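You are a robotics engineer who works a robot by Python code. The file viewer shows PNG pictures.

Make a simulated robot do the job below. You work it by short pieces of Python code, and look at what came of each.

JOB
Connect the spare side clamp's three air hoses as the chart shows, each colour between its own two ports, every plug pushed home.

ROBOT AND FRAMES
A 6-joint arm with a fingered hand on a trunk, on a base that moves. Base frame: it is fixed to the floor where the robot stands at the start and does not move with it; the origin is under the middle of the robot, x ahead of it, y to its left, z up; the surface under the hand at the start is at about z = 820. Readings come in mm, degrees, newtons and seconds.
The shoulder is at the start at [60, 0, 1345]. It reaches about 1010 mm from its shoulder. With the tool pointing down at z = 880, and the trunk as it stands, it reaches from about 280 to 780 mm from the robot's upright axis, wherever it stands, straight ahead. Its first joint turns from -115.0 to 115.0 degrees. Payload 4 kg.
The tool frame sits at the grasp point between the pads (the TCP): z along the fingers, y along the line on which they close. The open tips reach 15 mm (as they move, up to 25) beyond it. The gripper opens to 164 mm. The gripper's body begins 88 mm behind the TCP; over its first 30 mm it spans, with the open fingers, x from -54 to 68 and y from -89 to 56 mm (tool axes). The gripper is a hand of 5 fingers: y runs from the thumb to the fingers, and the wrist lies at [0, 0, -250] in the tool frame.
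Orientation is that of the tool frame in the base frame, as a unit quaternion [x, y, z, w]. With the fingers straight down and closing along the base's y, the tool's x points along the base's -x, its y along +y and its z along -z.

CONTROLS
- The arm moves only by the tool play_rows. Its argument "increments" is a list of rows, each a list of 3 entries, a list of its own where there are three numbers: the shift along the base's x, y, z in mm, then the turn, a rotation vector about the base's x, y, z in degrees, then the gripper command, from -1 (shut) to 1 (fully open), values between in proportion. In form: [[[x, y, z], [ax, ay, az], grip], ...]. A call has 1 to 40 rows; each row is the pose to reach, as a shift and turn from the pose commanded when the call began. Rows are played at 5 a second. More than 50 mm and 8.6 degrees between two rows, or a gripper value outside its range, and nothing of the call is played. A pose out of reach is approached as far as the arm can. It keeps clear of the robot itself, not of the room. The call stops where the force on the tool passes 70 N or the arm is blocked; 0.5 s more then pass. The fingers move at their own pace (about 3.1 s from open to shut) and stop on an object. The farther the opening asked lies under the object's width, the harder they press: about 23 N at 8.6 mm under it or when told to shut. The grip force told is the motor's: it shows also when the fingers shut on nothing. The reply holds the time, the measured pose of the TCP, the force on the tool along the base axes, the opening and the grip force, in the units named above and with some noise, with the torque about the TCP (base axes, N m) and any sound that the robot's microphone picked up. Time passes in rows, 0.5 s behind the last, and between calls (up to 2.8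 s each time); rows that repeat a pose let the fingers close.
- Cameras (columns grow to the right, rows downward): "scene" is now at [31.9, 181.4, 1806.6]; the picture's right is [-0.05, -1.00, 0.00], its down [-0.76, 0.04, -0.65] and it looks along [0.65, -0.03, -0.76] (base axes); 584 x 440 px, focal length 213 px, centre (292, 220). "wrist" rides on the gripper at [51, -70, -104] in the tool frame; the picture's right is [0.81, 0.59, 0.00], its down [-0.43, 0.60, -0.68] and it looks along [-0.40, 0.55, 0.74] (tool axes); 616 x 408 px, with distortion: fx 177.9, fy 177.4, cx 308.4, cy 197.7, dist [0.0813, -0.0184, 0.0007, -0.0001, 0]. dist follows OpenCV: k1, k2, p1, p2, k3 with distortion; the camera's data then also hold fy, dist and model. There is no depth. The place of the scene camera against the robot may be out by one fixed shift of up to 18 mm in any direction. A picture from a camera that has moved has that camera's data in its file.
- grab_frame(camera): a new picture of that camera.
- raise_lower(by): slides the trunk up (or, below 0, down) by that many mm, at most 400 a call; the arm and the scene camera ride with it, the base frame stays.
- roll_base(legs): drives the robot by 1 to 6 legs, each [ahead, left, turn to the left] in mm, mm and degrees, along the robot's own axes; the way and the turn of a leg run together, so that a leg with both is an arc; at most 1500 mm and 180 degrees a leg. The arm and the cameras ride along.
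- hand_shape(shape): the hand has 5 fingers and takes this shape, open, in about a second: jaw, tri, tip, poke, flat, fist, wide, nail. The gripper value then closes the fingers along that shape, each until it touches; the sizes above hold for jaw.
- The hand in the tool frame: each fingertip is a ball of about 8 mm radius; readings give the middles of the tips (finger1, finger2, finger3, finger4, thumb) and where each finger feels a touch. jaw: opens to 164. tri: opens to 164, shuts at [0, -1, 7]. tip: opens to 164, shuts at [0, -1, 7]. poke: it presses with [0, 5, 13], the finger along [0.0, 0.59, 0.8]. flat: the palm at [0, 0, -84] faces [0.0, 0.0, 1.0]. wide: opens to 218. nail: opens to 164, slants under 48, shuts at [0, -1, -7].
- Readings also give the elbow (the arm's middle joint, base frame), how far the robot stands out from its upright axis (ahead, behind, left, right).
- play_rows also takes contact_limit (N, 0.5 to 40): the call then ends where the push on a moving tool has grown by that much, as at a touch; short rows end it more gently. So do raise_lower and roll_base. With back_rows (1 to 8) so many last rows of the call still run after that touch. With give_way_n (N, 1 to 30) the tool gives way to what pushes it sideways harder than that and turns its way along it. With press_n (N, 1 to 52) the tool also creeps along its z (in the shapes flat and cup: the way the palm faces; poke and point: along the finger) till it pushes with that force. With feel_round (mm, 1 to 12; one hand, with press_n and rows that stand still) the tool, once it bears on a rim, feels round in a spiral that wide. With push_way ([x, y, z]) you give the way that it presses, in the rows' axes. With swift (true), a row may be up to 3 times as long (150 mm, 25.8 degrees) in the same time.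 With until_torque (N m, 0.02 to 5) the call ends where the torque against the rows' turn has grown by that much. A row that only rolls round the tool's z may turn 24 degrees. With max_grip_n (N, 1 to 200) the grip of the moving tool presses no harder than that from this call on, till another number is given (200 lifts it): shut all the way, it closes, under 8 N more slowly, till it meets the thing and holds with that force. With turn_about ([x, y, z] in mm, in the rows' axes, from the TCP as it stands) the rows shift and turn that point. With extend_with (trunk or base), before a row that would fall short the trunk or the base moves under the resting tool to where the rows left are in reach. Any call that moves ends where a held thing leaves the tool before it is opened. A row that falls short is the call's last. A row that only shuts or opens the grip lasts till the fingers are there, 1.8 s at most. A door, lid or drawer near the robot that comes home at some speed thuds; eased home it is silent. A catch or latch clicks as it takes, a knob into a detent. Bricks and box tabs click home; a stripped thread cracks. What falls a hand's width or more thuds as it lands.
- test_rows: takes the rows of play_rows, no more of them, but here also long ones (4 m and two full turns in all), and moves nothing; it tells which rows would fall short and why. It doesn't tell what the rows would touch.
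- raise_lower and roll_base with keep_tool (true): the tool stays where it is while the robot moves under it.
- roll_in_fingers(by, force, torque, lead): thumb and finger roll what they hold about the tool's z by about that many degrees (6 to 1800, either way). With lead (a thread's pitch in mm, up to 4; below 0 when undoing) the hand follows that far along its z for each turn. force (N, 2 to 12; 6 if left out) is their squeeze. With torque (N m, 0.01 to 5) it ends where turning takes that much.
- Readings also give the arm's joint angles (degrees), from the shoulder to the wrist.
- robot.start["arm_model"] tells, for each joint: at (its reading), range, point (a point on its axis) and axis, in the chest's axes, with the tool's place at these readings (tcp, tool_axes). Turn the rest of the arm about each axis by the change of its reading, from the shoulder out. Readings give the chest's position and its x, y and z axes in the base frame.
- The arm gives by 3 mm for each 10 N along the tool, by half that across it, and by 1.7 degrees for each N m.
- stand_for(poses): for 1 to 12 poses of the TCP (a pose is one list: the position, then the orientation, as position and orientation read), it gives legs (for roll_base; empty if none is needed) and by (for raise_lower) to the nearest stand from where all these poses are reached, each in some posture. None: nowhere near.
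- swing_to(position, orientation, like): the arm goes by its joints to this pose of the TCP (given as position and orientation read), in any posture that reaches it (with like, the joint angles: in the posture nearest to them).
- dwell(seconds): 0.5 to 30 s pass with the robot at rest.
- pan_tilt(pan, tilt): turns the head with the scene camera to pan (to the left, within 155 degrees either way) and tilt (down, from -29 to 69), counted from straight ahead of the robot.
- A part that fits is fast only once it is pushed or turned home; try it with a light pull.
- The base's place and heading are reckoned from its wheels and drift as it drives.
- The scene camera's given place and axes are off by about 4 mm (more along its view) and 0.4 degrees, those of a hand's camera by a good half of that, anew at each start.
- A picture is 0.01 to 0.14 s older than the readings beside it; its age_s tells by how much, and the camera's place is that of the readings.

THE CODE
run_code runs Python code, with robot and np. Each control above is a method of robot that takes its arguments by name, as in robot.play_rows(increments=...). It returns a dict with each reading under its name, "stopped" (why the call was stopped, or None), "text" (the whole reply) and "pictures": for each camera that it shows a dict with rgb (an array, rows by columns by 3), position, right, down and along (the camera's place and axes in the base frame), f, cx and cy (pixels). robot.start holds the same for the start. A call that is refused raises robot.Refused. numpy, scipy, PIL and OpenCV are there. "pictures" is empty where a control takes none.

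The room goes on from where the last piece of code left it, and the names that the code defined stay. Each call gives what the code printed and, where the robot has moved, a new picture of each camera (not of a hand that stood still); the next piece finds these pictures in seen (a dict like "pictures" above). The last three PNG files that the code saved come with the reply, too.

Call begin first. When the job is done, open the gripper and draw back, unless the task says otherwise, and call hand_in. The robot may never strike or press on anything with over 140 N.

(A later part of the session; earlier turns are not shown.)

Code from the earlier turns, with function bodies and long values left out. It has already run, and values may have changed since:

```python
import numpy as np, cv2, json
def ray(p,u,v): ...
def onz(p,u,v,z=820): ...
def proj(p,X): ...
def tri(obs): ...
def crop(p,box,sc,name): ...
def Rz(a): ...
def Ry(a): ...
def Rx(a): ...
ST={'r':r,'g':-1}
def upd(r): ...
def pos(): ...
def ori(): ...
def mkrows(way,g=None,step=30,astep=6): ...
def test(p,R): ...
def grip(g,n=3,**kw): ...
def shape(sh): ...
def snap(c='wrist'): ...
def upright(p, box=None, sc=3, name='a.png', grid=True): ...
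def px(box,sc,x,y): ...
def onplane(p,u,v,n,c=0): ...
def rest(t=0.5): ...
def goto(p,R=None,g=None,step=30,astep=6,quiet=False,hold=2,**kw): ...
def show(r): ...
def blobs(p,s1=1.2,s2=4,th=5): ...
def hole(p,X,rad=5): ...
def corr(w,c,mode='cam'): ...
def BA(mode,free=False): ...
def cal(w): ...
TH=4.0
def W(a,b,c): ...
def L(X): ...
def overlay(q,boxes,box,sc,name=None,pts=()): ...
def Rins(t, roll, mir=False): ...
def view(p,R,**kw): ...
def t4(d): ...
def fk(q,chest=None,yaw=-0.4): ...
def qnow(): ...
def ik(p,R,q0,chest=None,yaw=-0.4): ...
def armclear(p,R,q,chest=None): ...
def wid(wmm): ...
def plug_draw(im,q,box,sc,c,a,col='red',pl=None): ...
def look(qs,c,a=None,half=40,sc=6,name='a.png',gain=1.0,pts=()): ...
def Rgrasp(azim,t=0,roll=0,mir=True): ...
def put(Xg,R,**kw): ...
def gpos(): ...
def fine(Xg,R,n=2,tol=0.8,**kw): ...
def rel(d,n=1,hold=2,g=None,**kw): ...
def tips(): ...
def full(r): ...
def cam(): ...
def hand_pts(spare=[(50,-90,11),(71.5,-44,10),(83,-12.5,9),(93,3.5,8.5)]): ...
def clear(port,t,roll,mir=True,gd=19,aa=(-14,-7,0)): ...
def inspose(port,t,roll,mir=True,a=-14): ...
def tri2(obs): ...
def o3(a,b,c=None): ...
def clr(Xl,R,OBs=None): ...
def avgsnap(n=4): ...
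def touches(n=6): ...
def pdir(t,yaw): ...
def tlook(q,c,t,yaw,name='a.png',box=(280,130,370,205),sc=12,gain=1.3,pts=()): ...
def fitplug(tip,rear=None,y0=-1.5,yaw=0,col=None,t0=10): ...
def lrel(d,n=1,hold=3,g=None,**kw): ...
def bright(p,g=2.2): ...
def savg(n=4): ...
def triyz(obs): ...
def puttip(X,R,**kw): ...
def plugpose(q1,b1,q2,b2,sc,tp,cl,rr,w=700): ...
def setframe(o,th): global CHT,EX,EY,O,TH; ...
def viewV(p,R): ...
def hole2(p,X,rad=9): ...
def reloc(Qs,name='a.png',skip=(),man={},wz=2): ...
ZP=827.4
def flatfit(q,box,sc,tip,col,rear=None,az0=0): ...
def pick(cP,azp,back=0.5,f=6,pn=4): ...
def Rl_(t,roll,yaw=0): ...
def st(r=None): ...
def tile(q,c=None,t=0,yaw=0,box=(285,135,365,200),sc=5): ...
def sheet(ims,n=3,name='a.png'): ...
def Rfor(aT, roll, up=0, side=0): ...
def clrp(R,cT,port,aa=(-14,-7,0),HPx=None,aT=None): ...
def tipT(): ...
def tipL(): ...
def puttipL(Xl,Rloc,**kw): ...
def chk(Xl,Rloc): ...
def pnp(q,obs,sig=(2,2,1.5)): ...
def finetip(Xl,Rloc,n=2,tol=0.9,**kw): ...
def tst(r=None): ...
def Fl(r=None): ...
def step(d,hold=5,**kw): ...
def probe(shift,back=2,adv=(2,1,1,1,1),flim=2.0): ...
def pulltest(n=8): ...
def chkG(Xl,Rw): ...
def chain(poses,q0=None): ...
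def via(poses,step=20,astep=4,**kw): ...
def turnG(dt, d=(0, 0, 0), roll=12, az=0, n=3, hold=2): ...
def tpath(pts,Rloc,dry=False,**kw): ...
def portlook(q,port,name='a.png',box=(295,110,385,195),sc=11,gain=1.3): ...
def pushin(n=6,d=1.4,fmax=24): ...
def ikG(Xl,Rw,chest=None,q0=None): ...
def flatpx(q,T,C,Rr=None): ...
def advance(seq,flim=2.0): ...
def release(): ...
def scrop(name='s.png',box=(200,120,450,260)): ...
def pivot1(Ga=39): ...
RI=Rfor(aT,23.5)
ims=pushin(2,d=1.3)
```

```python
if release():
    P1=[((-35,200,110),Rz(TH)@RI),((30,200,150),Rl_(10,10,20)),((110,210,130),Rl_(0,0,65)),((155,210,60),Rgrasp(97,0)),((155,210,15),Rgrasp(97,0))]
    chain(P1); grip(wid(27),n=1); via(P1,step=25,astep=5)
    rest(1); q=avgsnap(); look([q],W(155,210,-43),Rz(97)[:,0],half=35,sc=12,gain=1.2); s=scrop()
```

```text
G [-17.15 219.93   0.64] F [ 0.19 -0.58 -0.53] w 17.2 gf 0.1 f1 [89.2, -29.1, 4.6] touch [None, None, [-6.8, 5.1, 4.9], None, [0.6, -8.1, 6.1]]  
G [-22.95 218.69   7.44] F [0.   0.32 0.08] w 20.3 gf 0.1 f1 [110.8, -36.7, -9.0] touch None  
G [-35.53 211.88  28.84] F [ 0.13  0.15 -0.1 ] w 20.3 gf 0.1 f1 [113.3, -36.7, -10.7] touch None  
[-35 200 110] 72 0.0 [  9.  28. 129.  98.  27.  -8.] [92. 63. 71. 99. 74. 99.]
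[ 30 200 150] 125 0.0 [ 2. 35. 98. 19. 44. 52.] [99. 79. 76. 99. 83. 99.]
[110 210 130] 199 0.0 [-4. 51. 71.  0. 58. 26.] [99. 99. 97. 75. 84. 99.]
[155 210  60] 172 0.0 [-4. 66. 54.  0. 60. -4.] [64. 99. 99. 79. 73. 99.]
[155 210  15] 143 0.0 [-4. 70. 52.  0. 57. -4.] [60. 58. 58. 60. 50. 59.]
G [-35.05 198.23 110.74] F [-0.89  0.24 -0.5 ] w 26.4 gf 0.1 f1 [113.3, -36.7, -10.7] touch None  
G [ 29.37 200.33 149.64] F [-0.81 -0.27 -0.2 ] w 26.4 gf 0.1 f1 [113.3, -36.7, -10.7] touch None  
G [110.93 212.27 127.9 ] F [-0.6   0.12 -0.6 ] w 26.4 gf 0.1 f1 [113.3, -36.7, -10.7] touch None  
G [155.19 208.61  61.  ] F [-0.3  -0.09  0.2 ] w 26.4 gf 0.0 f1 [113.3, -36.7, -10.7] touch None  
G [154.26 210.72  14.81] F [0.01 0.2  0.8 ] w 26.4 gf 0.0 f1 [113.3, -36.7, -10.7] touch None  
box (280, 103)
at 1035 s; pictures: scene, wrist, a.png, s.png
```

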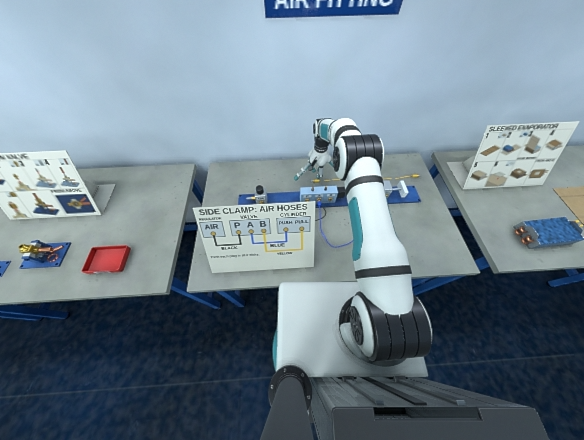

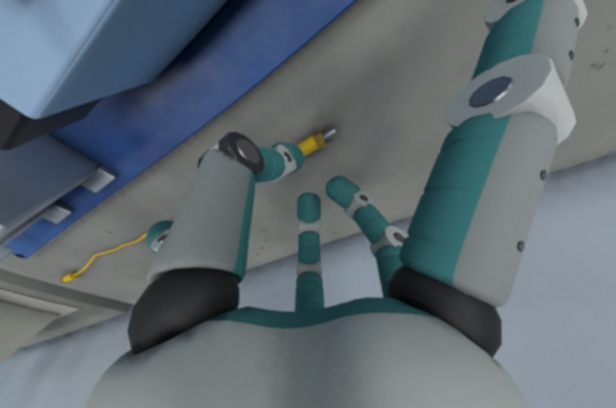

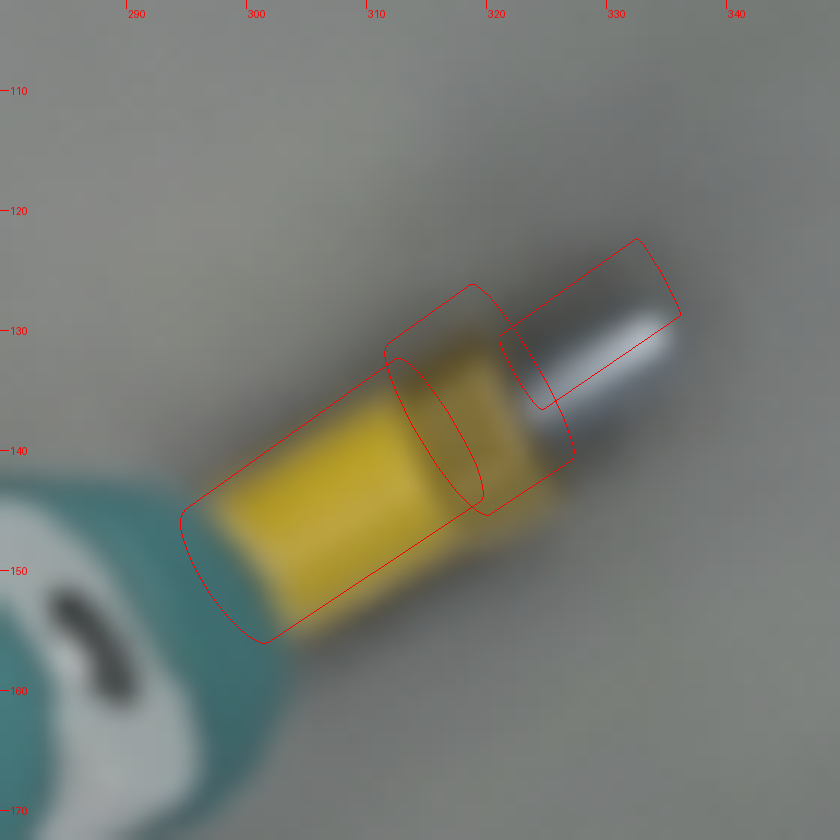

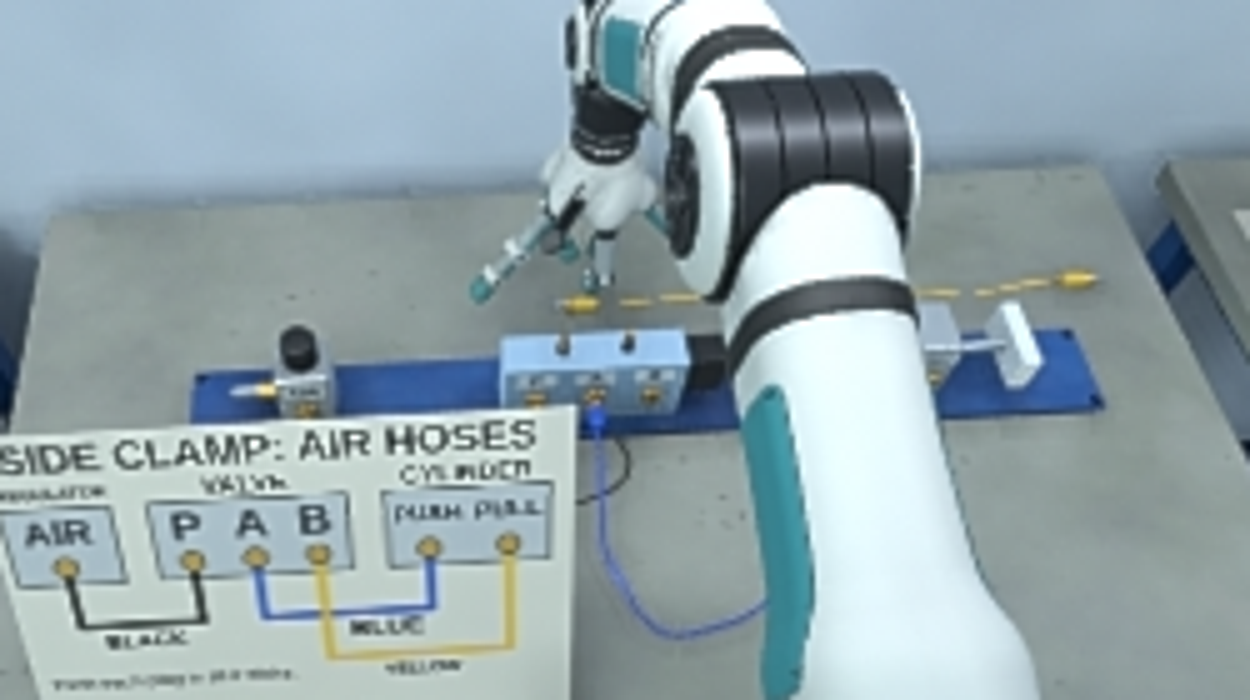

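```python
cP,azp=flatpx(q,(335,130.8),(319.3,139.5))
fine([cP[0],cP[1],845],Rgrasp(92,0)); q=avgsnap()
look([q],cP,Rz(azp)[:,0],half=35,sc=12,gain=1.2,pts=[[*gpos()[:2],ZP]])
```

```text
c [837.32 306.7  827.4 ] [156.49 208.46 -43.1 ] az 91.2 res [-0.38  0.18  0.39 -0.22]
fine err [-1.31  0.85  0.5 ] ang [ 0.    0.   -0.38]
box (282, 126)
at 1039 s; pictures: scene, wrist, a.png
```

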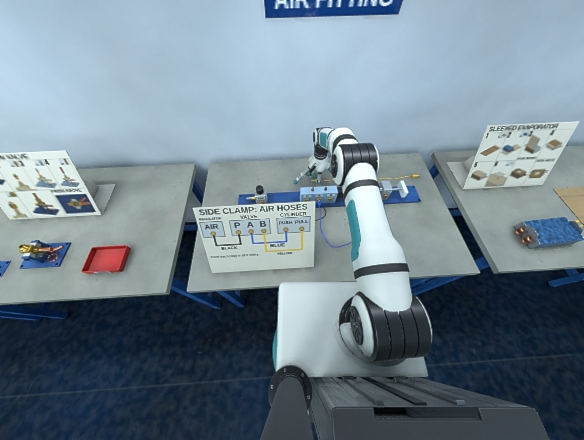

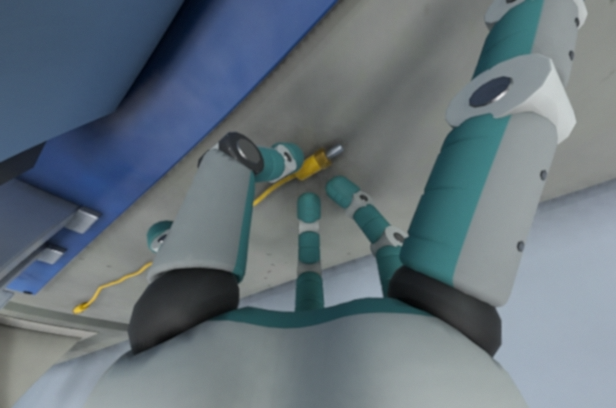

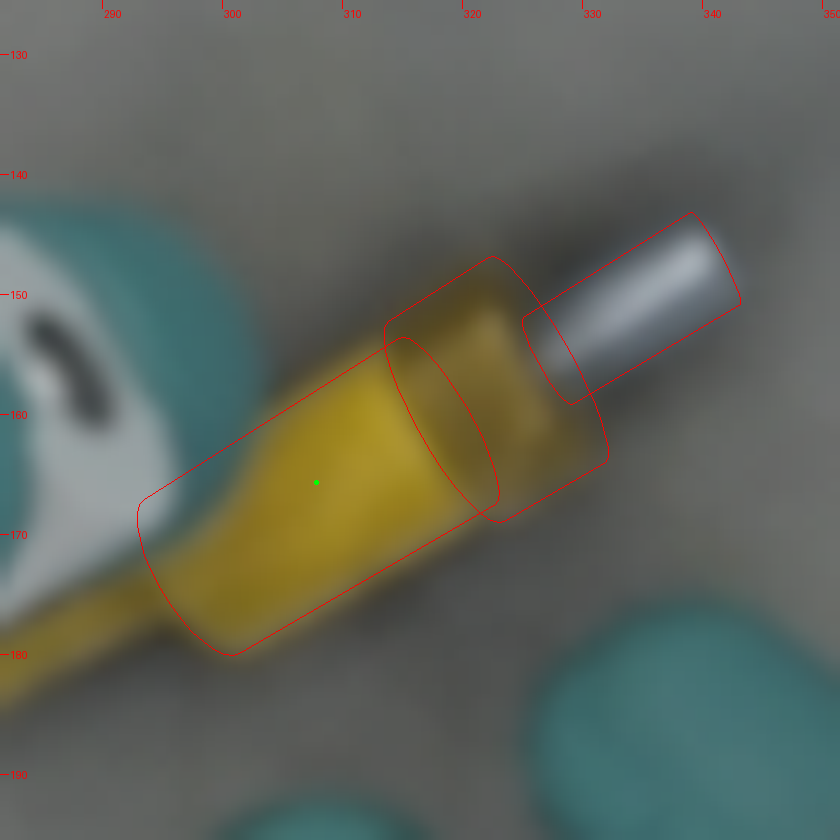

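```python
pick(cP,91.5,back=0.5)
q=avgsnap(); tlook(q,(0.3,-1.5,8.7),0,0)
```

```text
fine err [-0.53 -0.55 -0.1 ] ang [0.   0.   0.12]
t 1042.9 pos [839.4, 305.1, 835.2] F [-2.1, 0.0, 0.9] T [0.02, 0.02, -0.04] w 27.0 gf 0.0 q [-4.3, 76.6, 0.0, 48.3, 0.1, 55.0, 1.3] STOP stopped in row 10: the force on the tool changed by as much as was asked; the commanded pose now lies on the row's line, as far along as the tool got
   >> touch: [-, -, -, -, [0.0, -23.1, 16.6]]
   >> stopped in row 10: the force on the tool changed by as much as was asked; the commanded pose now lies on the row's line, as far along as the tool got
[ 0.27 -1.15  0.8 ] [[113.3, -36.7, -10.7], [13.3, 17.5, 5.8], [-12.7, 17.8, 6.5], [-113.0, -36.2, -11.0], [0.2, -21.0, 6.8]]
time: 1045.7 | position: [839.4, 304.6, 835.1] | mean force: [-0.92, 0.29, 3.79] | torque: [0.01, 0.08, 0.01] | gripper_width: 10.7 | finger_force: 6.0 | fingertips: [[89.9, -29.1, 4.9], [7.8, 10.6, 7.0], [-7.9, 10.9, 6.8], [-99.7, -31.9, 0.2], [0.4, -13.1, 7.1]] | touch: [-, [7.8, 6.2, 8.1], [-6.9, 5.4, 7.3], -, [0.0, -10.3, 9.9]] | joint angles: [-4.3, 76.7, 0.0, 48.1, 0.1, 55.1, 1.3]
t 1047.0 pos [838.6, 306.9, 850.0] F [0.6, 0.05, -0.01] T [0.0, 0.03, 0.01] w 10.6 gf 6.0 q [-4.3, 74.8, 0.0, 49.6, 0.1, 55.4, 1.3] STOP None
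   >> touch: [-, [7.1, 5.1, 7.7], [-7.2, 5.7, 6.7], -, [-0.1, -8.3, 8.1]]
time: 1047.0 | position: [838.6, 306.9, 850.0] | mean force: [0.6, 0.05, -0.01] | torque: [0.0, 0.03, 0.01] | gripper_width: 10.6 | finger_force: 6.0 | fingertips: [[89.9, -29.1, 4.9], [7.8, 10.6, 7.0], [-7.9, 10.9, 6.8], [-99.7, -31.9, 0.2], [0.4, -13.1, 7.1]] | touch: [-, [7.1, 5.1, 7.7], [-7.2, 5.7, 6.7], -, [-0.1, -8.3, 8.1]] | joint angles: [-4.3, 74.8, 0.0, 49.6, 0.1, 55.4, 1.3]
at 1047 s; pictures: scene, wrist, a.png
```

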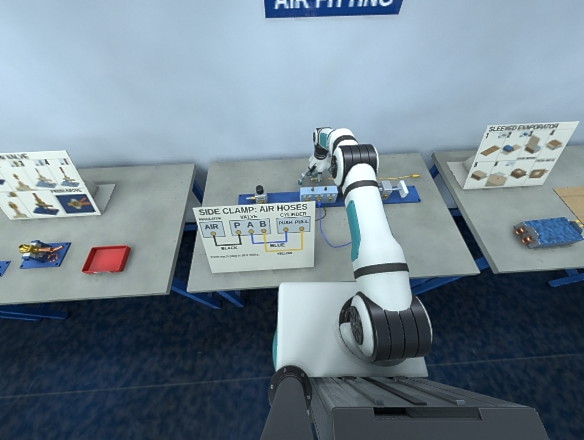

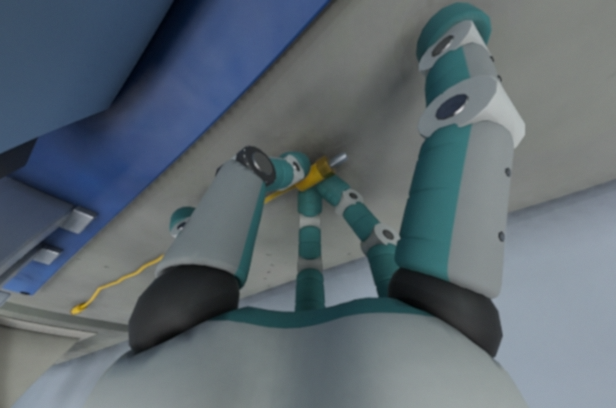

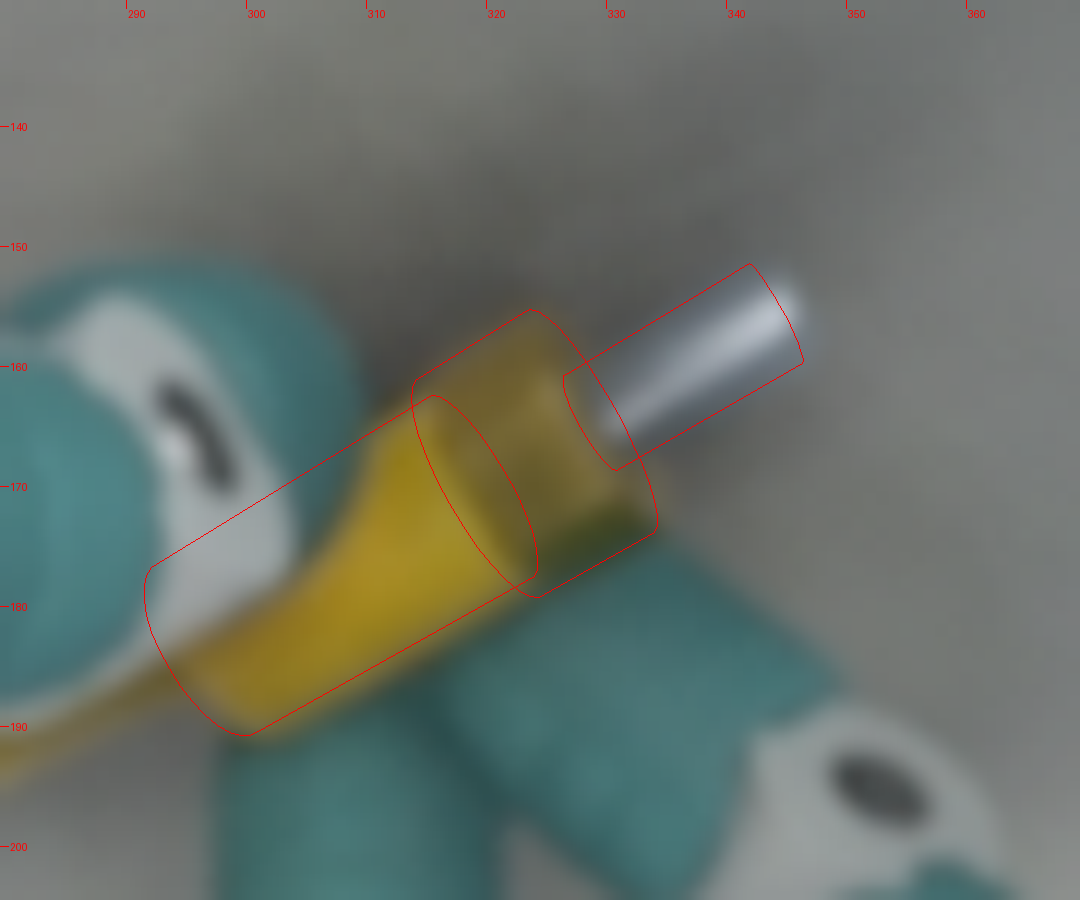

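```python
cT=np.array([1.0,-1.4,8.4]); aT=pdir(0,0)
s=savg(); print(L(onz(s,415,175.5,ZP)))
P1=[((158,250,40),Rgrasp(92,0)),((155,330,100),Rgrasp(92,0)),((150,390,130),Rgrasp(92,0))]
chain(P1); via(P1,step=15)
rest(0.8); q=avgsnap(); s=scrop(); tlook(q,cT,0,0)
```

```text
[ 146.64 -310.92  -43.1 ]
[158 250  40] 151 0.0 [-8. 68. 52.  0. 60.  5.] [78. 84. 84. 70. 65. 95.]
[155 330 100] 181 0.0 [-14.  65.  50.   0.  65.  11.] [94. 99. 99. 89. 99. 99.]
[150 390 130] 190 0.0 [-19.  64.  46.   0.  70.  16.] [88. 99. 99. 99. 99. 99.]
G [158.67 248.34  39.5 ] F [-0.49  0.22 -1.  ] w 10.6 gf 5.9 f1 [88.7, -29.8, 5.6] touch [None, [8.0, 5.6, 7.7], [-8.5, 5.4, 7.1], None, [1.0, -8.2, 8.0]]  
G [153.63 331.15  99.3 ] F [ 0.09 -0.3   0.  ] w 10.5 gf 6.5 f1 [88.7, -29.8, 5.6] touch [None, [8.8, 4.8, 7.9], [-7.7, 4.8, 7.9], None, [0.5, -8.7, 8.4]]  
G [151.48 390.03 131.1 ] F [ 0.01  0.3  -0.3 ] w 9.9 gf 5.5 f1 [88.7, -29.8, 5.6] touch [None, [8.2, 5.6, 8.0], [-7.9, 4.9, 8.0], None, [0.5, -8.1, 7.9]]
at 1053 s; pictures: scene, wrist, s.png, a.png
```

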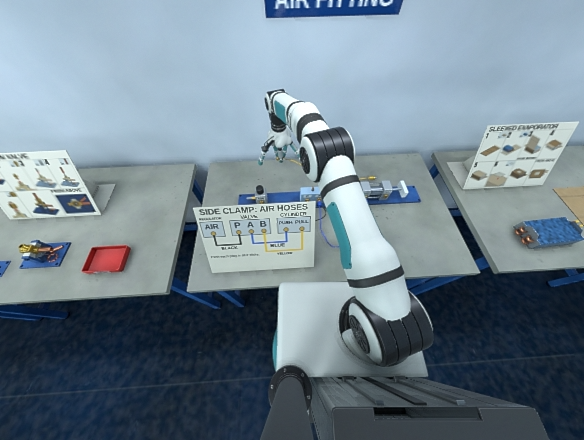

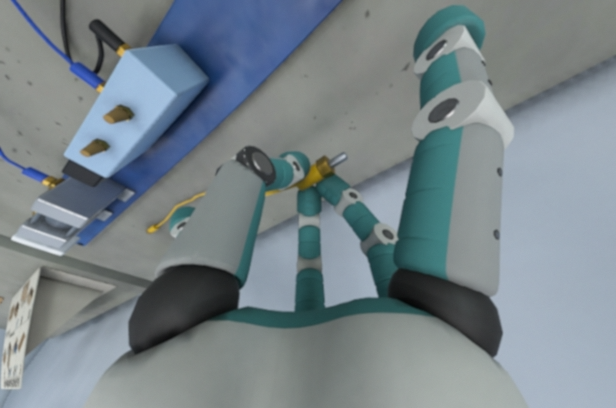

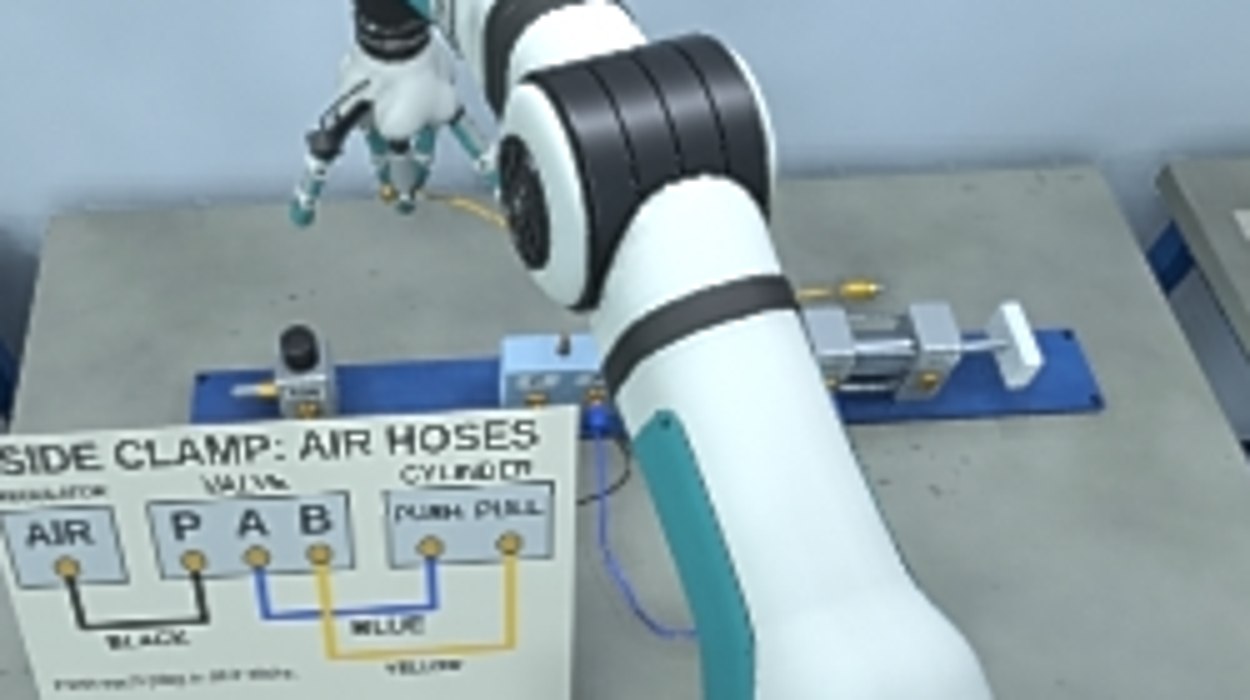

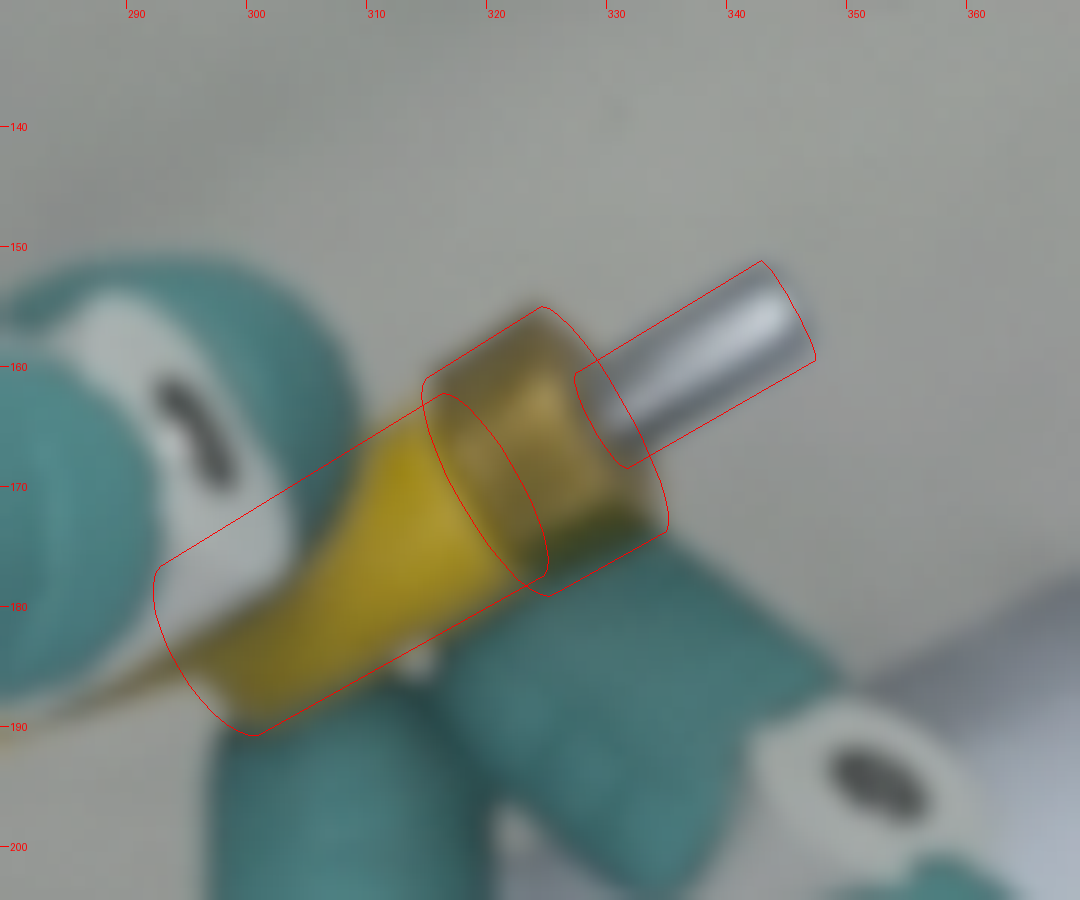

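```python
print(L(onz(s,371.3,178,ZP)))
P1=[((140,445,135),Rgrasp(92,0))]
P2=[((100,370,190),Rl_(3,3,60)),((60,270,180),Rl_(5,8,25)),((39,195,135),Rl_(8,12,0)),((39,190.7,95),Rl_(8,12))]
chain(P1+P2); via(P1,step=15); s=savg(); s0=s
via(P2,step=15)
rest(0.8); q=avgsnap(); s=scrop(); tlook(q,cT,0,0); print(qnow())
```

```text
[143.21 -75.09 -43.1 ]
[140 445 135] 183 0.0 [-23.  66.  42.   0.  72.  20.] [88. 99. 99. 99. 97. 99.]
[100 370 190] 175 0.0 [-16.  48.  66.   5.  66.  41.] [99. 99. 99. 99. 99. 99.]
[ 60 270 180] 116 0.0 [-6. 38. 86. 11. 55. 62.] [99. 99. 99. 99. 99. 99.]
[ 39 195 135] 126 0.0 [ 3. 36. 98. 20. 41. 71.] [99. 64. 61. 94. 68. 99.]
[ 39. 191.  95.] 143 0.0 [ 3. 40. 98. 21. 37. 68.] [92. 26. 22. 69. 27. 99.]
G [139.77 443.93 136.51] F [-0.2  -0.09 -0.3 ] w 9.9 gf 6.3 f1 [88.7, -29.8, 5.6] touch [None, [7.6, 4.5, 7.8], [-8.0, 5.3, 8.4], None, [0.1, -8.0, 8.0]]  
G [ 98.24 370.35 188.41] F [ 0.82  0.57 -0.5 ] w 9.9 gf 6.1 f1 [88.7, -29.8, 5.6] touch [None, [8.2, 4.9, 8.1], [-8.0, 4.8, 8.2], None, [0.6, -8.3, 7.9]]  
G [ 61.82 270.07 180.64] F [0.  0.  0.2] w 9.9 gf 5.8 f1 [88.7, -29.8, 5.6] touch [None, [8.1, 5.8, 8.0], [-7.5, 5.1, 8.4], None, [0.1, -8.1, 8.4]]  
G [ 39.16 193.84 135.5 ] F [-0.33 -0.69  0.4 ] w 9.9 gf 6.0 f1 [88.7, -29.8, 5.6] touch [None, [7.3, 5.5, 8.3], [-8.4, 4.7, 7.4], None, [0.6, -8.1, 8.3]]  
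G [ 38.44 191.46  93.49] F [0.7  0.07 0.3 ] w 9.9 gf 5.3 f1 [88.7, -29.8, 5.6] touch [None, [7.9, 5.7, 7.5], [-8.0, 4.9, 7.8], None, [0.2, -7.8, 8.2]]  
[ 2.7 39.8 98.3 21.3 37.  68.3]
at 1062 s; pictures: scene, wrist, s.png, a.png
```

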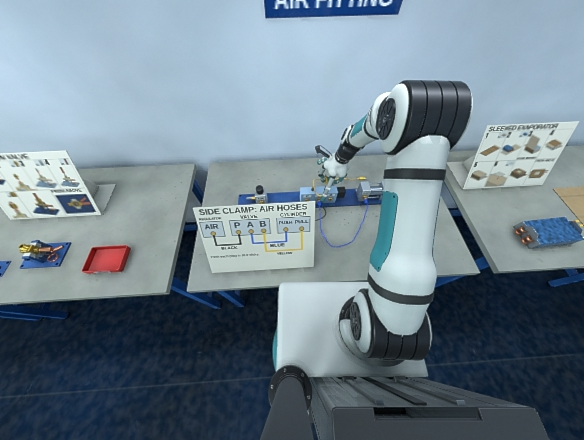

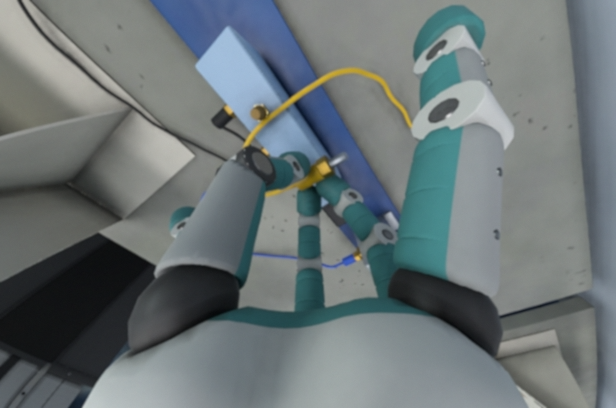

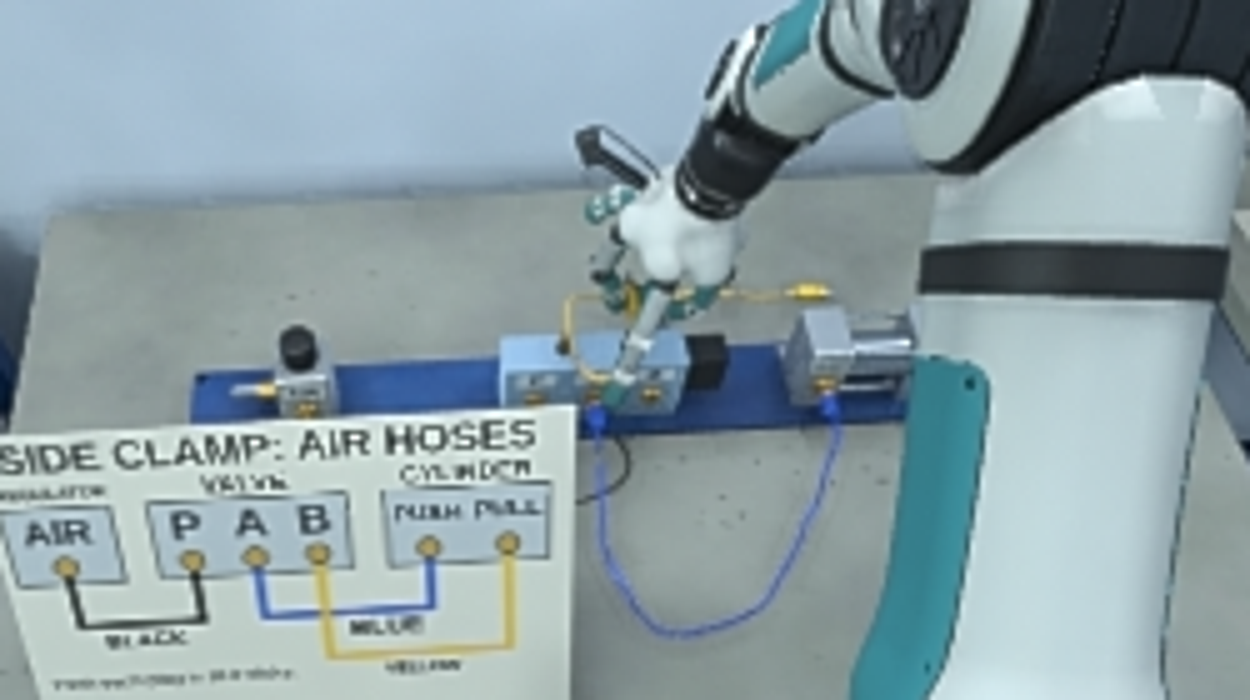

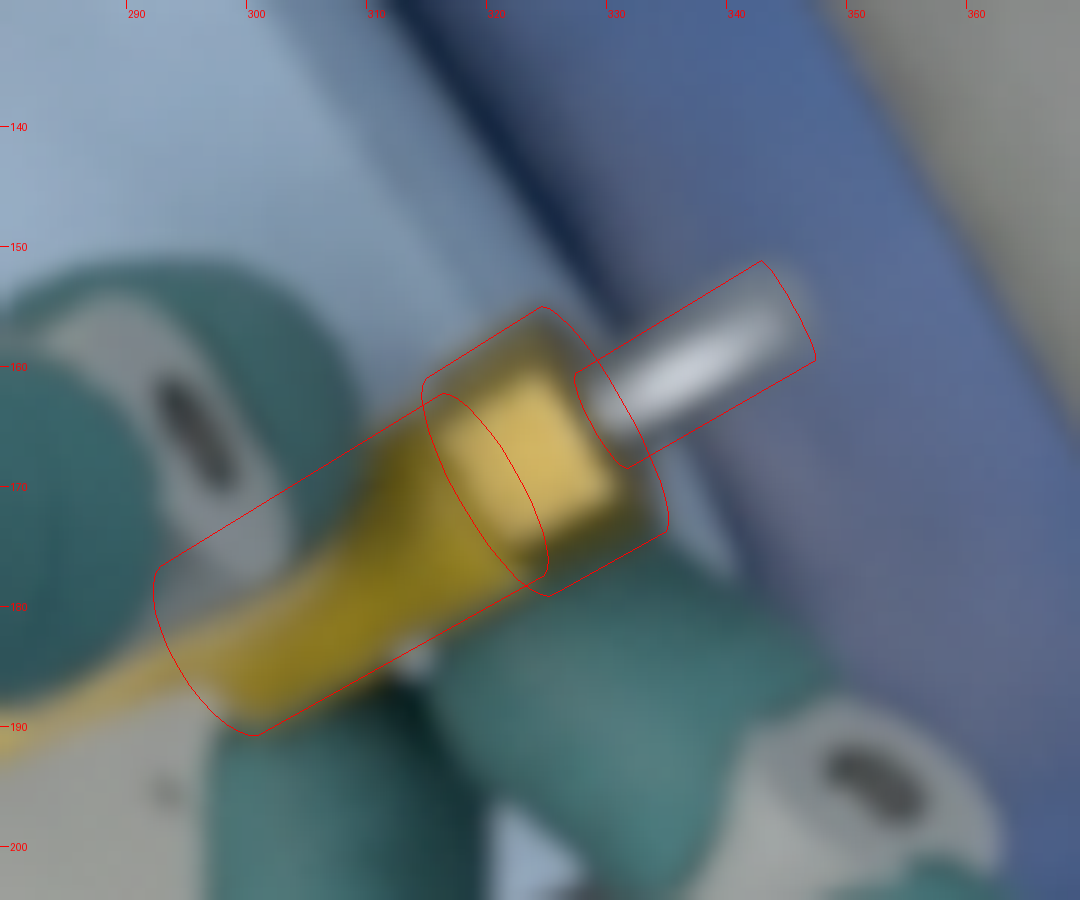

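```python
pivot1(38.5)
```

```text
fine err [-0.72 -0.33  0.13] ang [ 0.02 -0.04 -0.06]
G [ 37.64 189.81  73.74] F [0.22 0.39 0.1 ] w 10.6 gf 5.8 f1 [88.7, -29.8, 5.6] touch [None, [8.7, 4.8, 8.8], [-7.9, 5.1, 7.2], None, [0.1, -8.6, 7.6]] STOP stopped in row 6: the force on the tool changed by as much as was asked; the commanded pose now lies on the row's line, as far along as the tool got
G [ 37.64 189.8   73.73] F [-0.02 -0.21  0.18] w 10.6 gf 6.0 f1 [88.7, -29.8, 5.6] touch [None, [7.5, 4.6, 8.5], [-8.0, 4.8, 7.5], None, [0.8, -8.9, 8.5]]  
G [ 37.64 189.81  74.04] F [-0.02  0.3   1.34] w 9.7 gf 3.3 f1 [101.1, -32.4, -1.1] touch [None, [9.1, 5.2, 8.5], [-8.5, 5.5, 9.0], None, [0.3, -7.8, 8.0]]  
G [ 38.17 189.76  73.94] F [0.6  0.87 3.57] w 10.1 gf 2.6 f1 [102.6, -32.6, -2.3] touch [None, [8.2, 5.2, 8.4], [-8.8, 5.1, 7.9], None, [0.2, -8.2, 9.0]]  
G [ 38.18 189.52  73.64] F [0.66 1.07 4.42] w 10.2 gf 3.3 f1 [102.6, -32.6, -2.3] touch [None, [7.5, 4.9, 8.5], [-8.2, 4.8, 8.5], None, [-0.1, -8.5, 8.2]]
at 1074 s; pictures: scene, wrist, a.png
```

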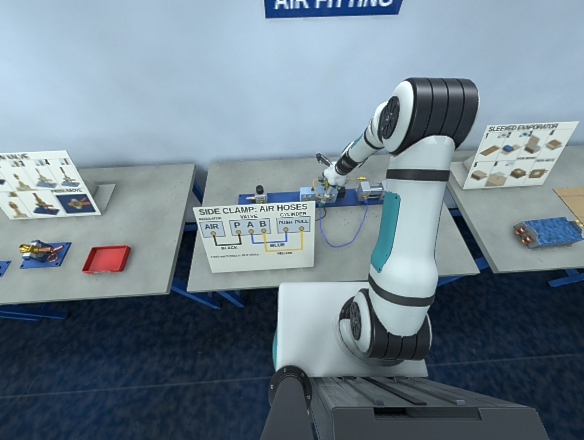

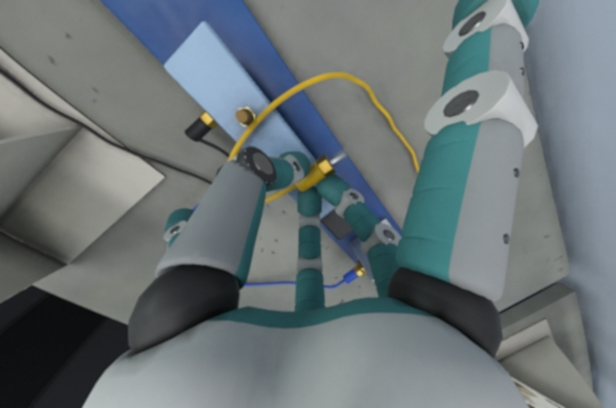

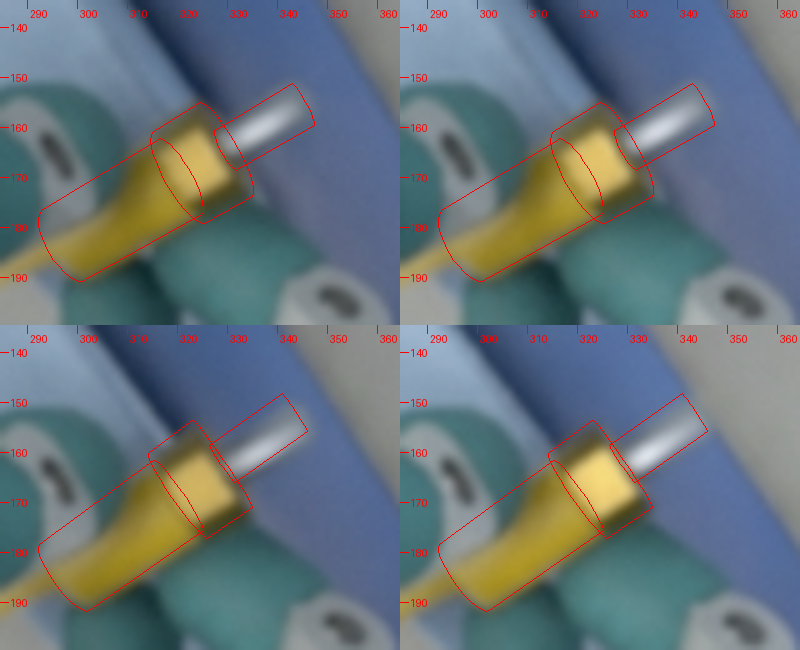

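```python
ims=[]
grip(-1,n=4,max_grip_n=2.5); rest(0.5); st(); ims.append(tile(snap(),cT,10,0))
for dt,d in [(0,(0.5,0.5,-1.1)),(5,(0,0,-0.3))]:
    turnG(dt,d); ims.append(tile(snap(),cT,15,0))
sheet(ims,n=3)
```

```text
G [ 38.69 189.8   73.44] F [0.91 1.46 3.72] w 10.8 gf 2.8 f1 [103.3, -33.8, -4.0] touch [None, [7.7, 5.6, 9.9], [-8.1, 4.9, 7.1], None, [-0.1, -8.2, 8.1]]  
G [ 38.61 189.23  71.37] F [0.86 0.44 2.75] w 10.8 gf 2.2 f1 [103.3, -33.8, -4.0] touch [None, [8.3, 5.1, 9.0], [-8.2, 5.5, 5.9], None, [-0.5, -8.3, 8.1]]  
G [ 38.68 189.4   71.58] F [0.31 1.23 4.23] w 9.8 gf 2.4 f1 [104.0, -34.4, -3.5] touch [None, [7.6, 5.5, 8.6], [-7.1, 4.3, 6.2], None, [-0.2, -8.1, 7.7]]
at 1079 s; pictures: scene, wrist, a.png
```

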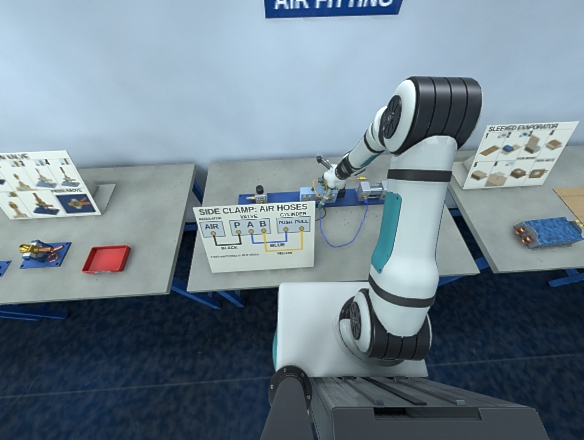

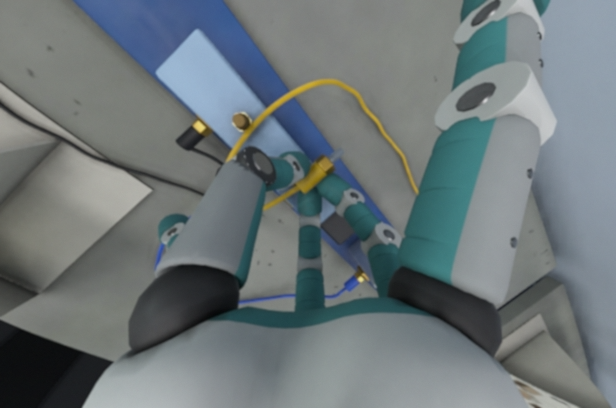

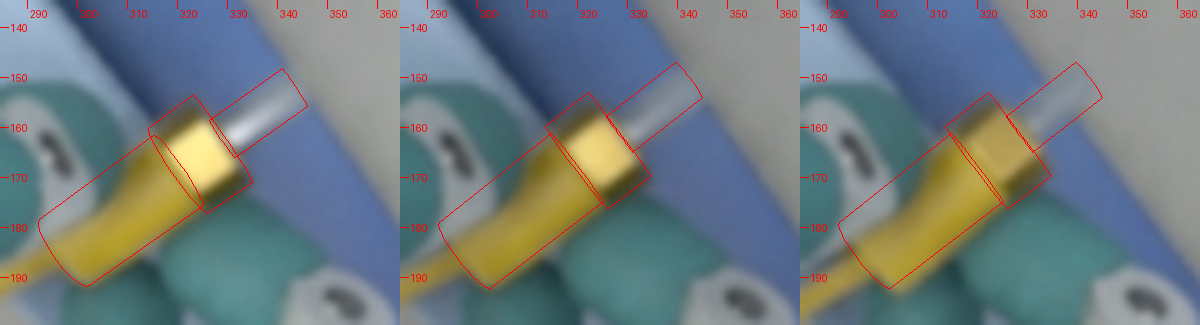

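```python
ims=[]
for dt,d in [(6,(0,0.5,-0.4)),(6,(0,0,-0.6))]:
    turnG(dt,d); ims.append(tile(snap(),(1.3,-1.5,7.5),30,0,sc=6))
sheet(ims,n=2,name='b.png'); q=avgsnap(); tlook(q,(1.3,-1.5,7.5),30,0)
```

```text
G [ 37.92 191.11  70.32] F [-0.14  0.89  3.01] w 9.5 gf 2.5 f1 [104.0, -34.4, -3.5] touch [None, [7.7, 6.5, 8.8], [-5.9, 5.5, 4.5], None, [-0.2, -6.7, 6.7]]  
G [ 39.17 190.19  70.06] F [0.85 0.92 3.29] w 10.7 gf 2.8 f1 [104.0, -34.4, -3.5] touch [None, [7.1, 6.1, 8.2], [-5.5, 5.8, 4.7], None, [0.1, -7.1, 7.1]]
at 1082 s; pictures: scene, wrist, b.png, a.png
```

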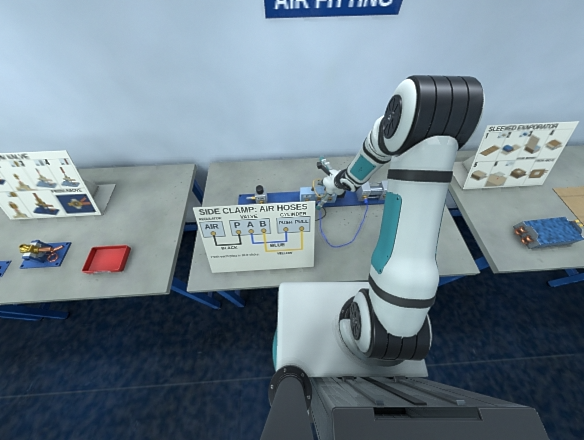

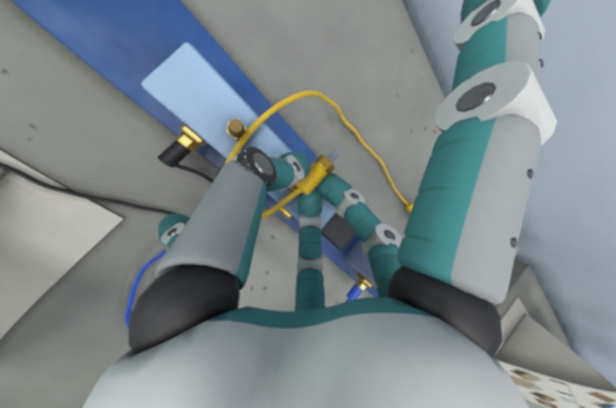

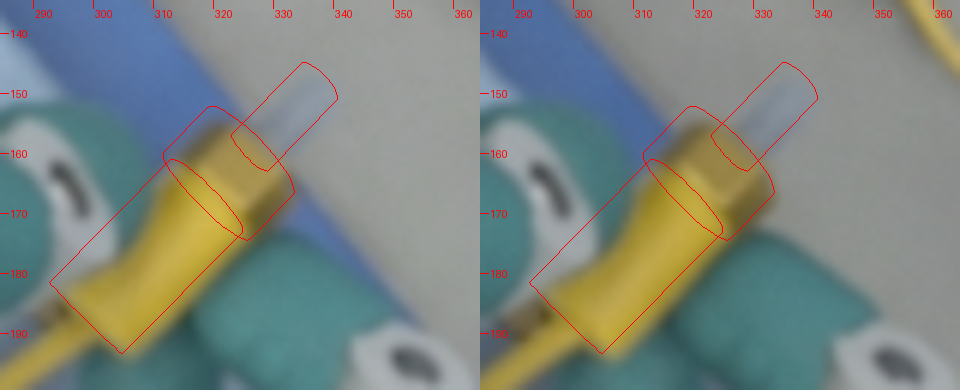

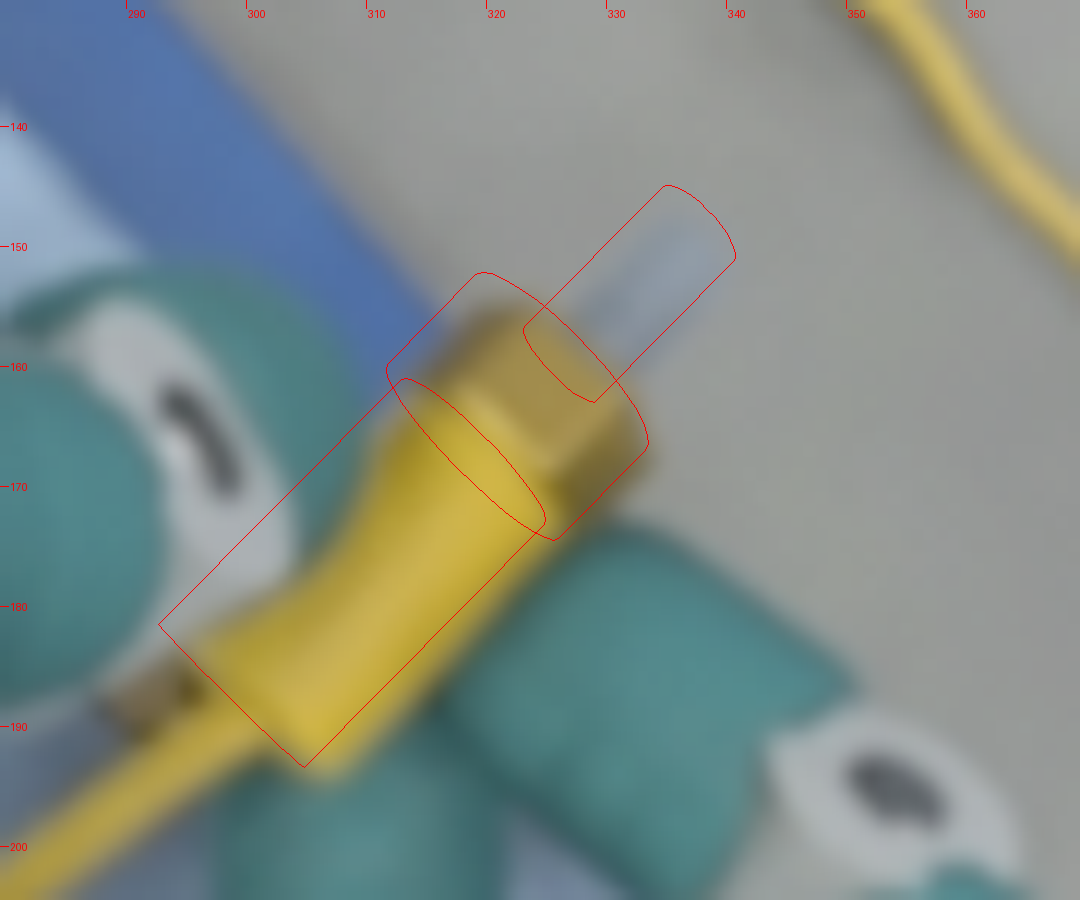

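```python
grip(-1,n=7,max_grip_n=6); st()
lrel([0,0,20],n=5)
q=avgsnap(); tlook(q,(1.3,-0.7,7.0),30,0); print(touches(4),ST['r']['fingertips'])
```

```text
G [ 39.27 190.18  69.96] F [0.92 0.77 2.93] w 10.7 gf 6.0 f1 [89.3, -29.0, 5.0] touch [None, [7.0, 5.9, 8.3], [-5.9, 5.5, 4.6], None, [-0.2, -7.5, 6.9]]  
G [ 38.08 190.73  89.35] F [-0.   -0.03  0.17] w 10.5 gf 6.0 f1 [89.3, -29.0, 5.0] touch [None, [6.9, 6.2, 7.7], [-6.4, 6.1, 5.5], None, [0.0, -7.2, 7.0]]  
[[ 6.97  5.97  7.93]
 [-6.38  6.    4.9 ]
 [-0.35 -7.03  7.22]] [[89.3, -29.0, 5.0], [7.2, 12.1, 6.6], [-8.2, 12.2, 6.4], [-89.4, -29.2, 4.8], [-0.2, -12.9, 6.6]]
at 1088 s; pictures: scene, wrist, a.png
```

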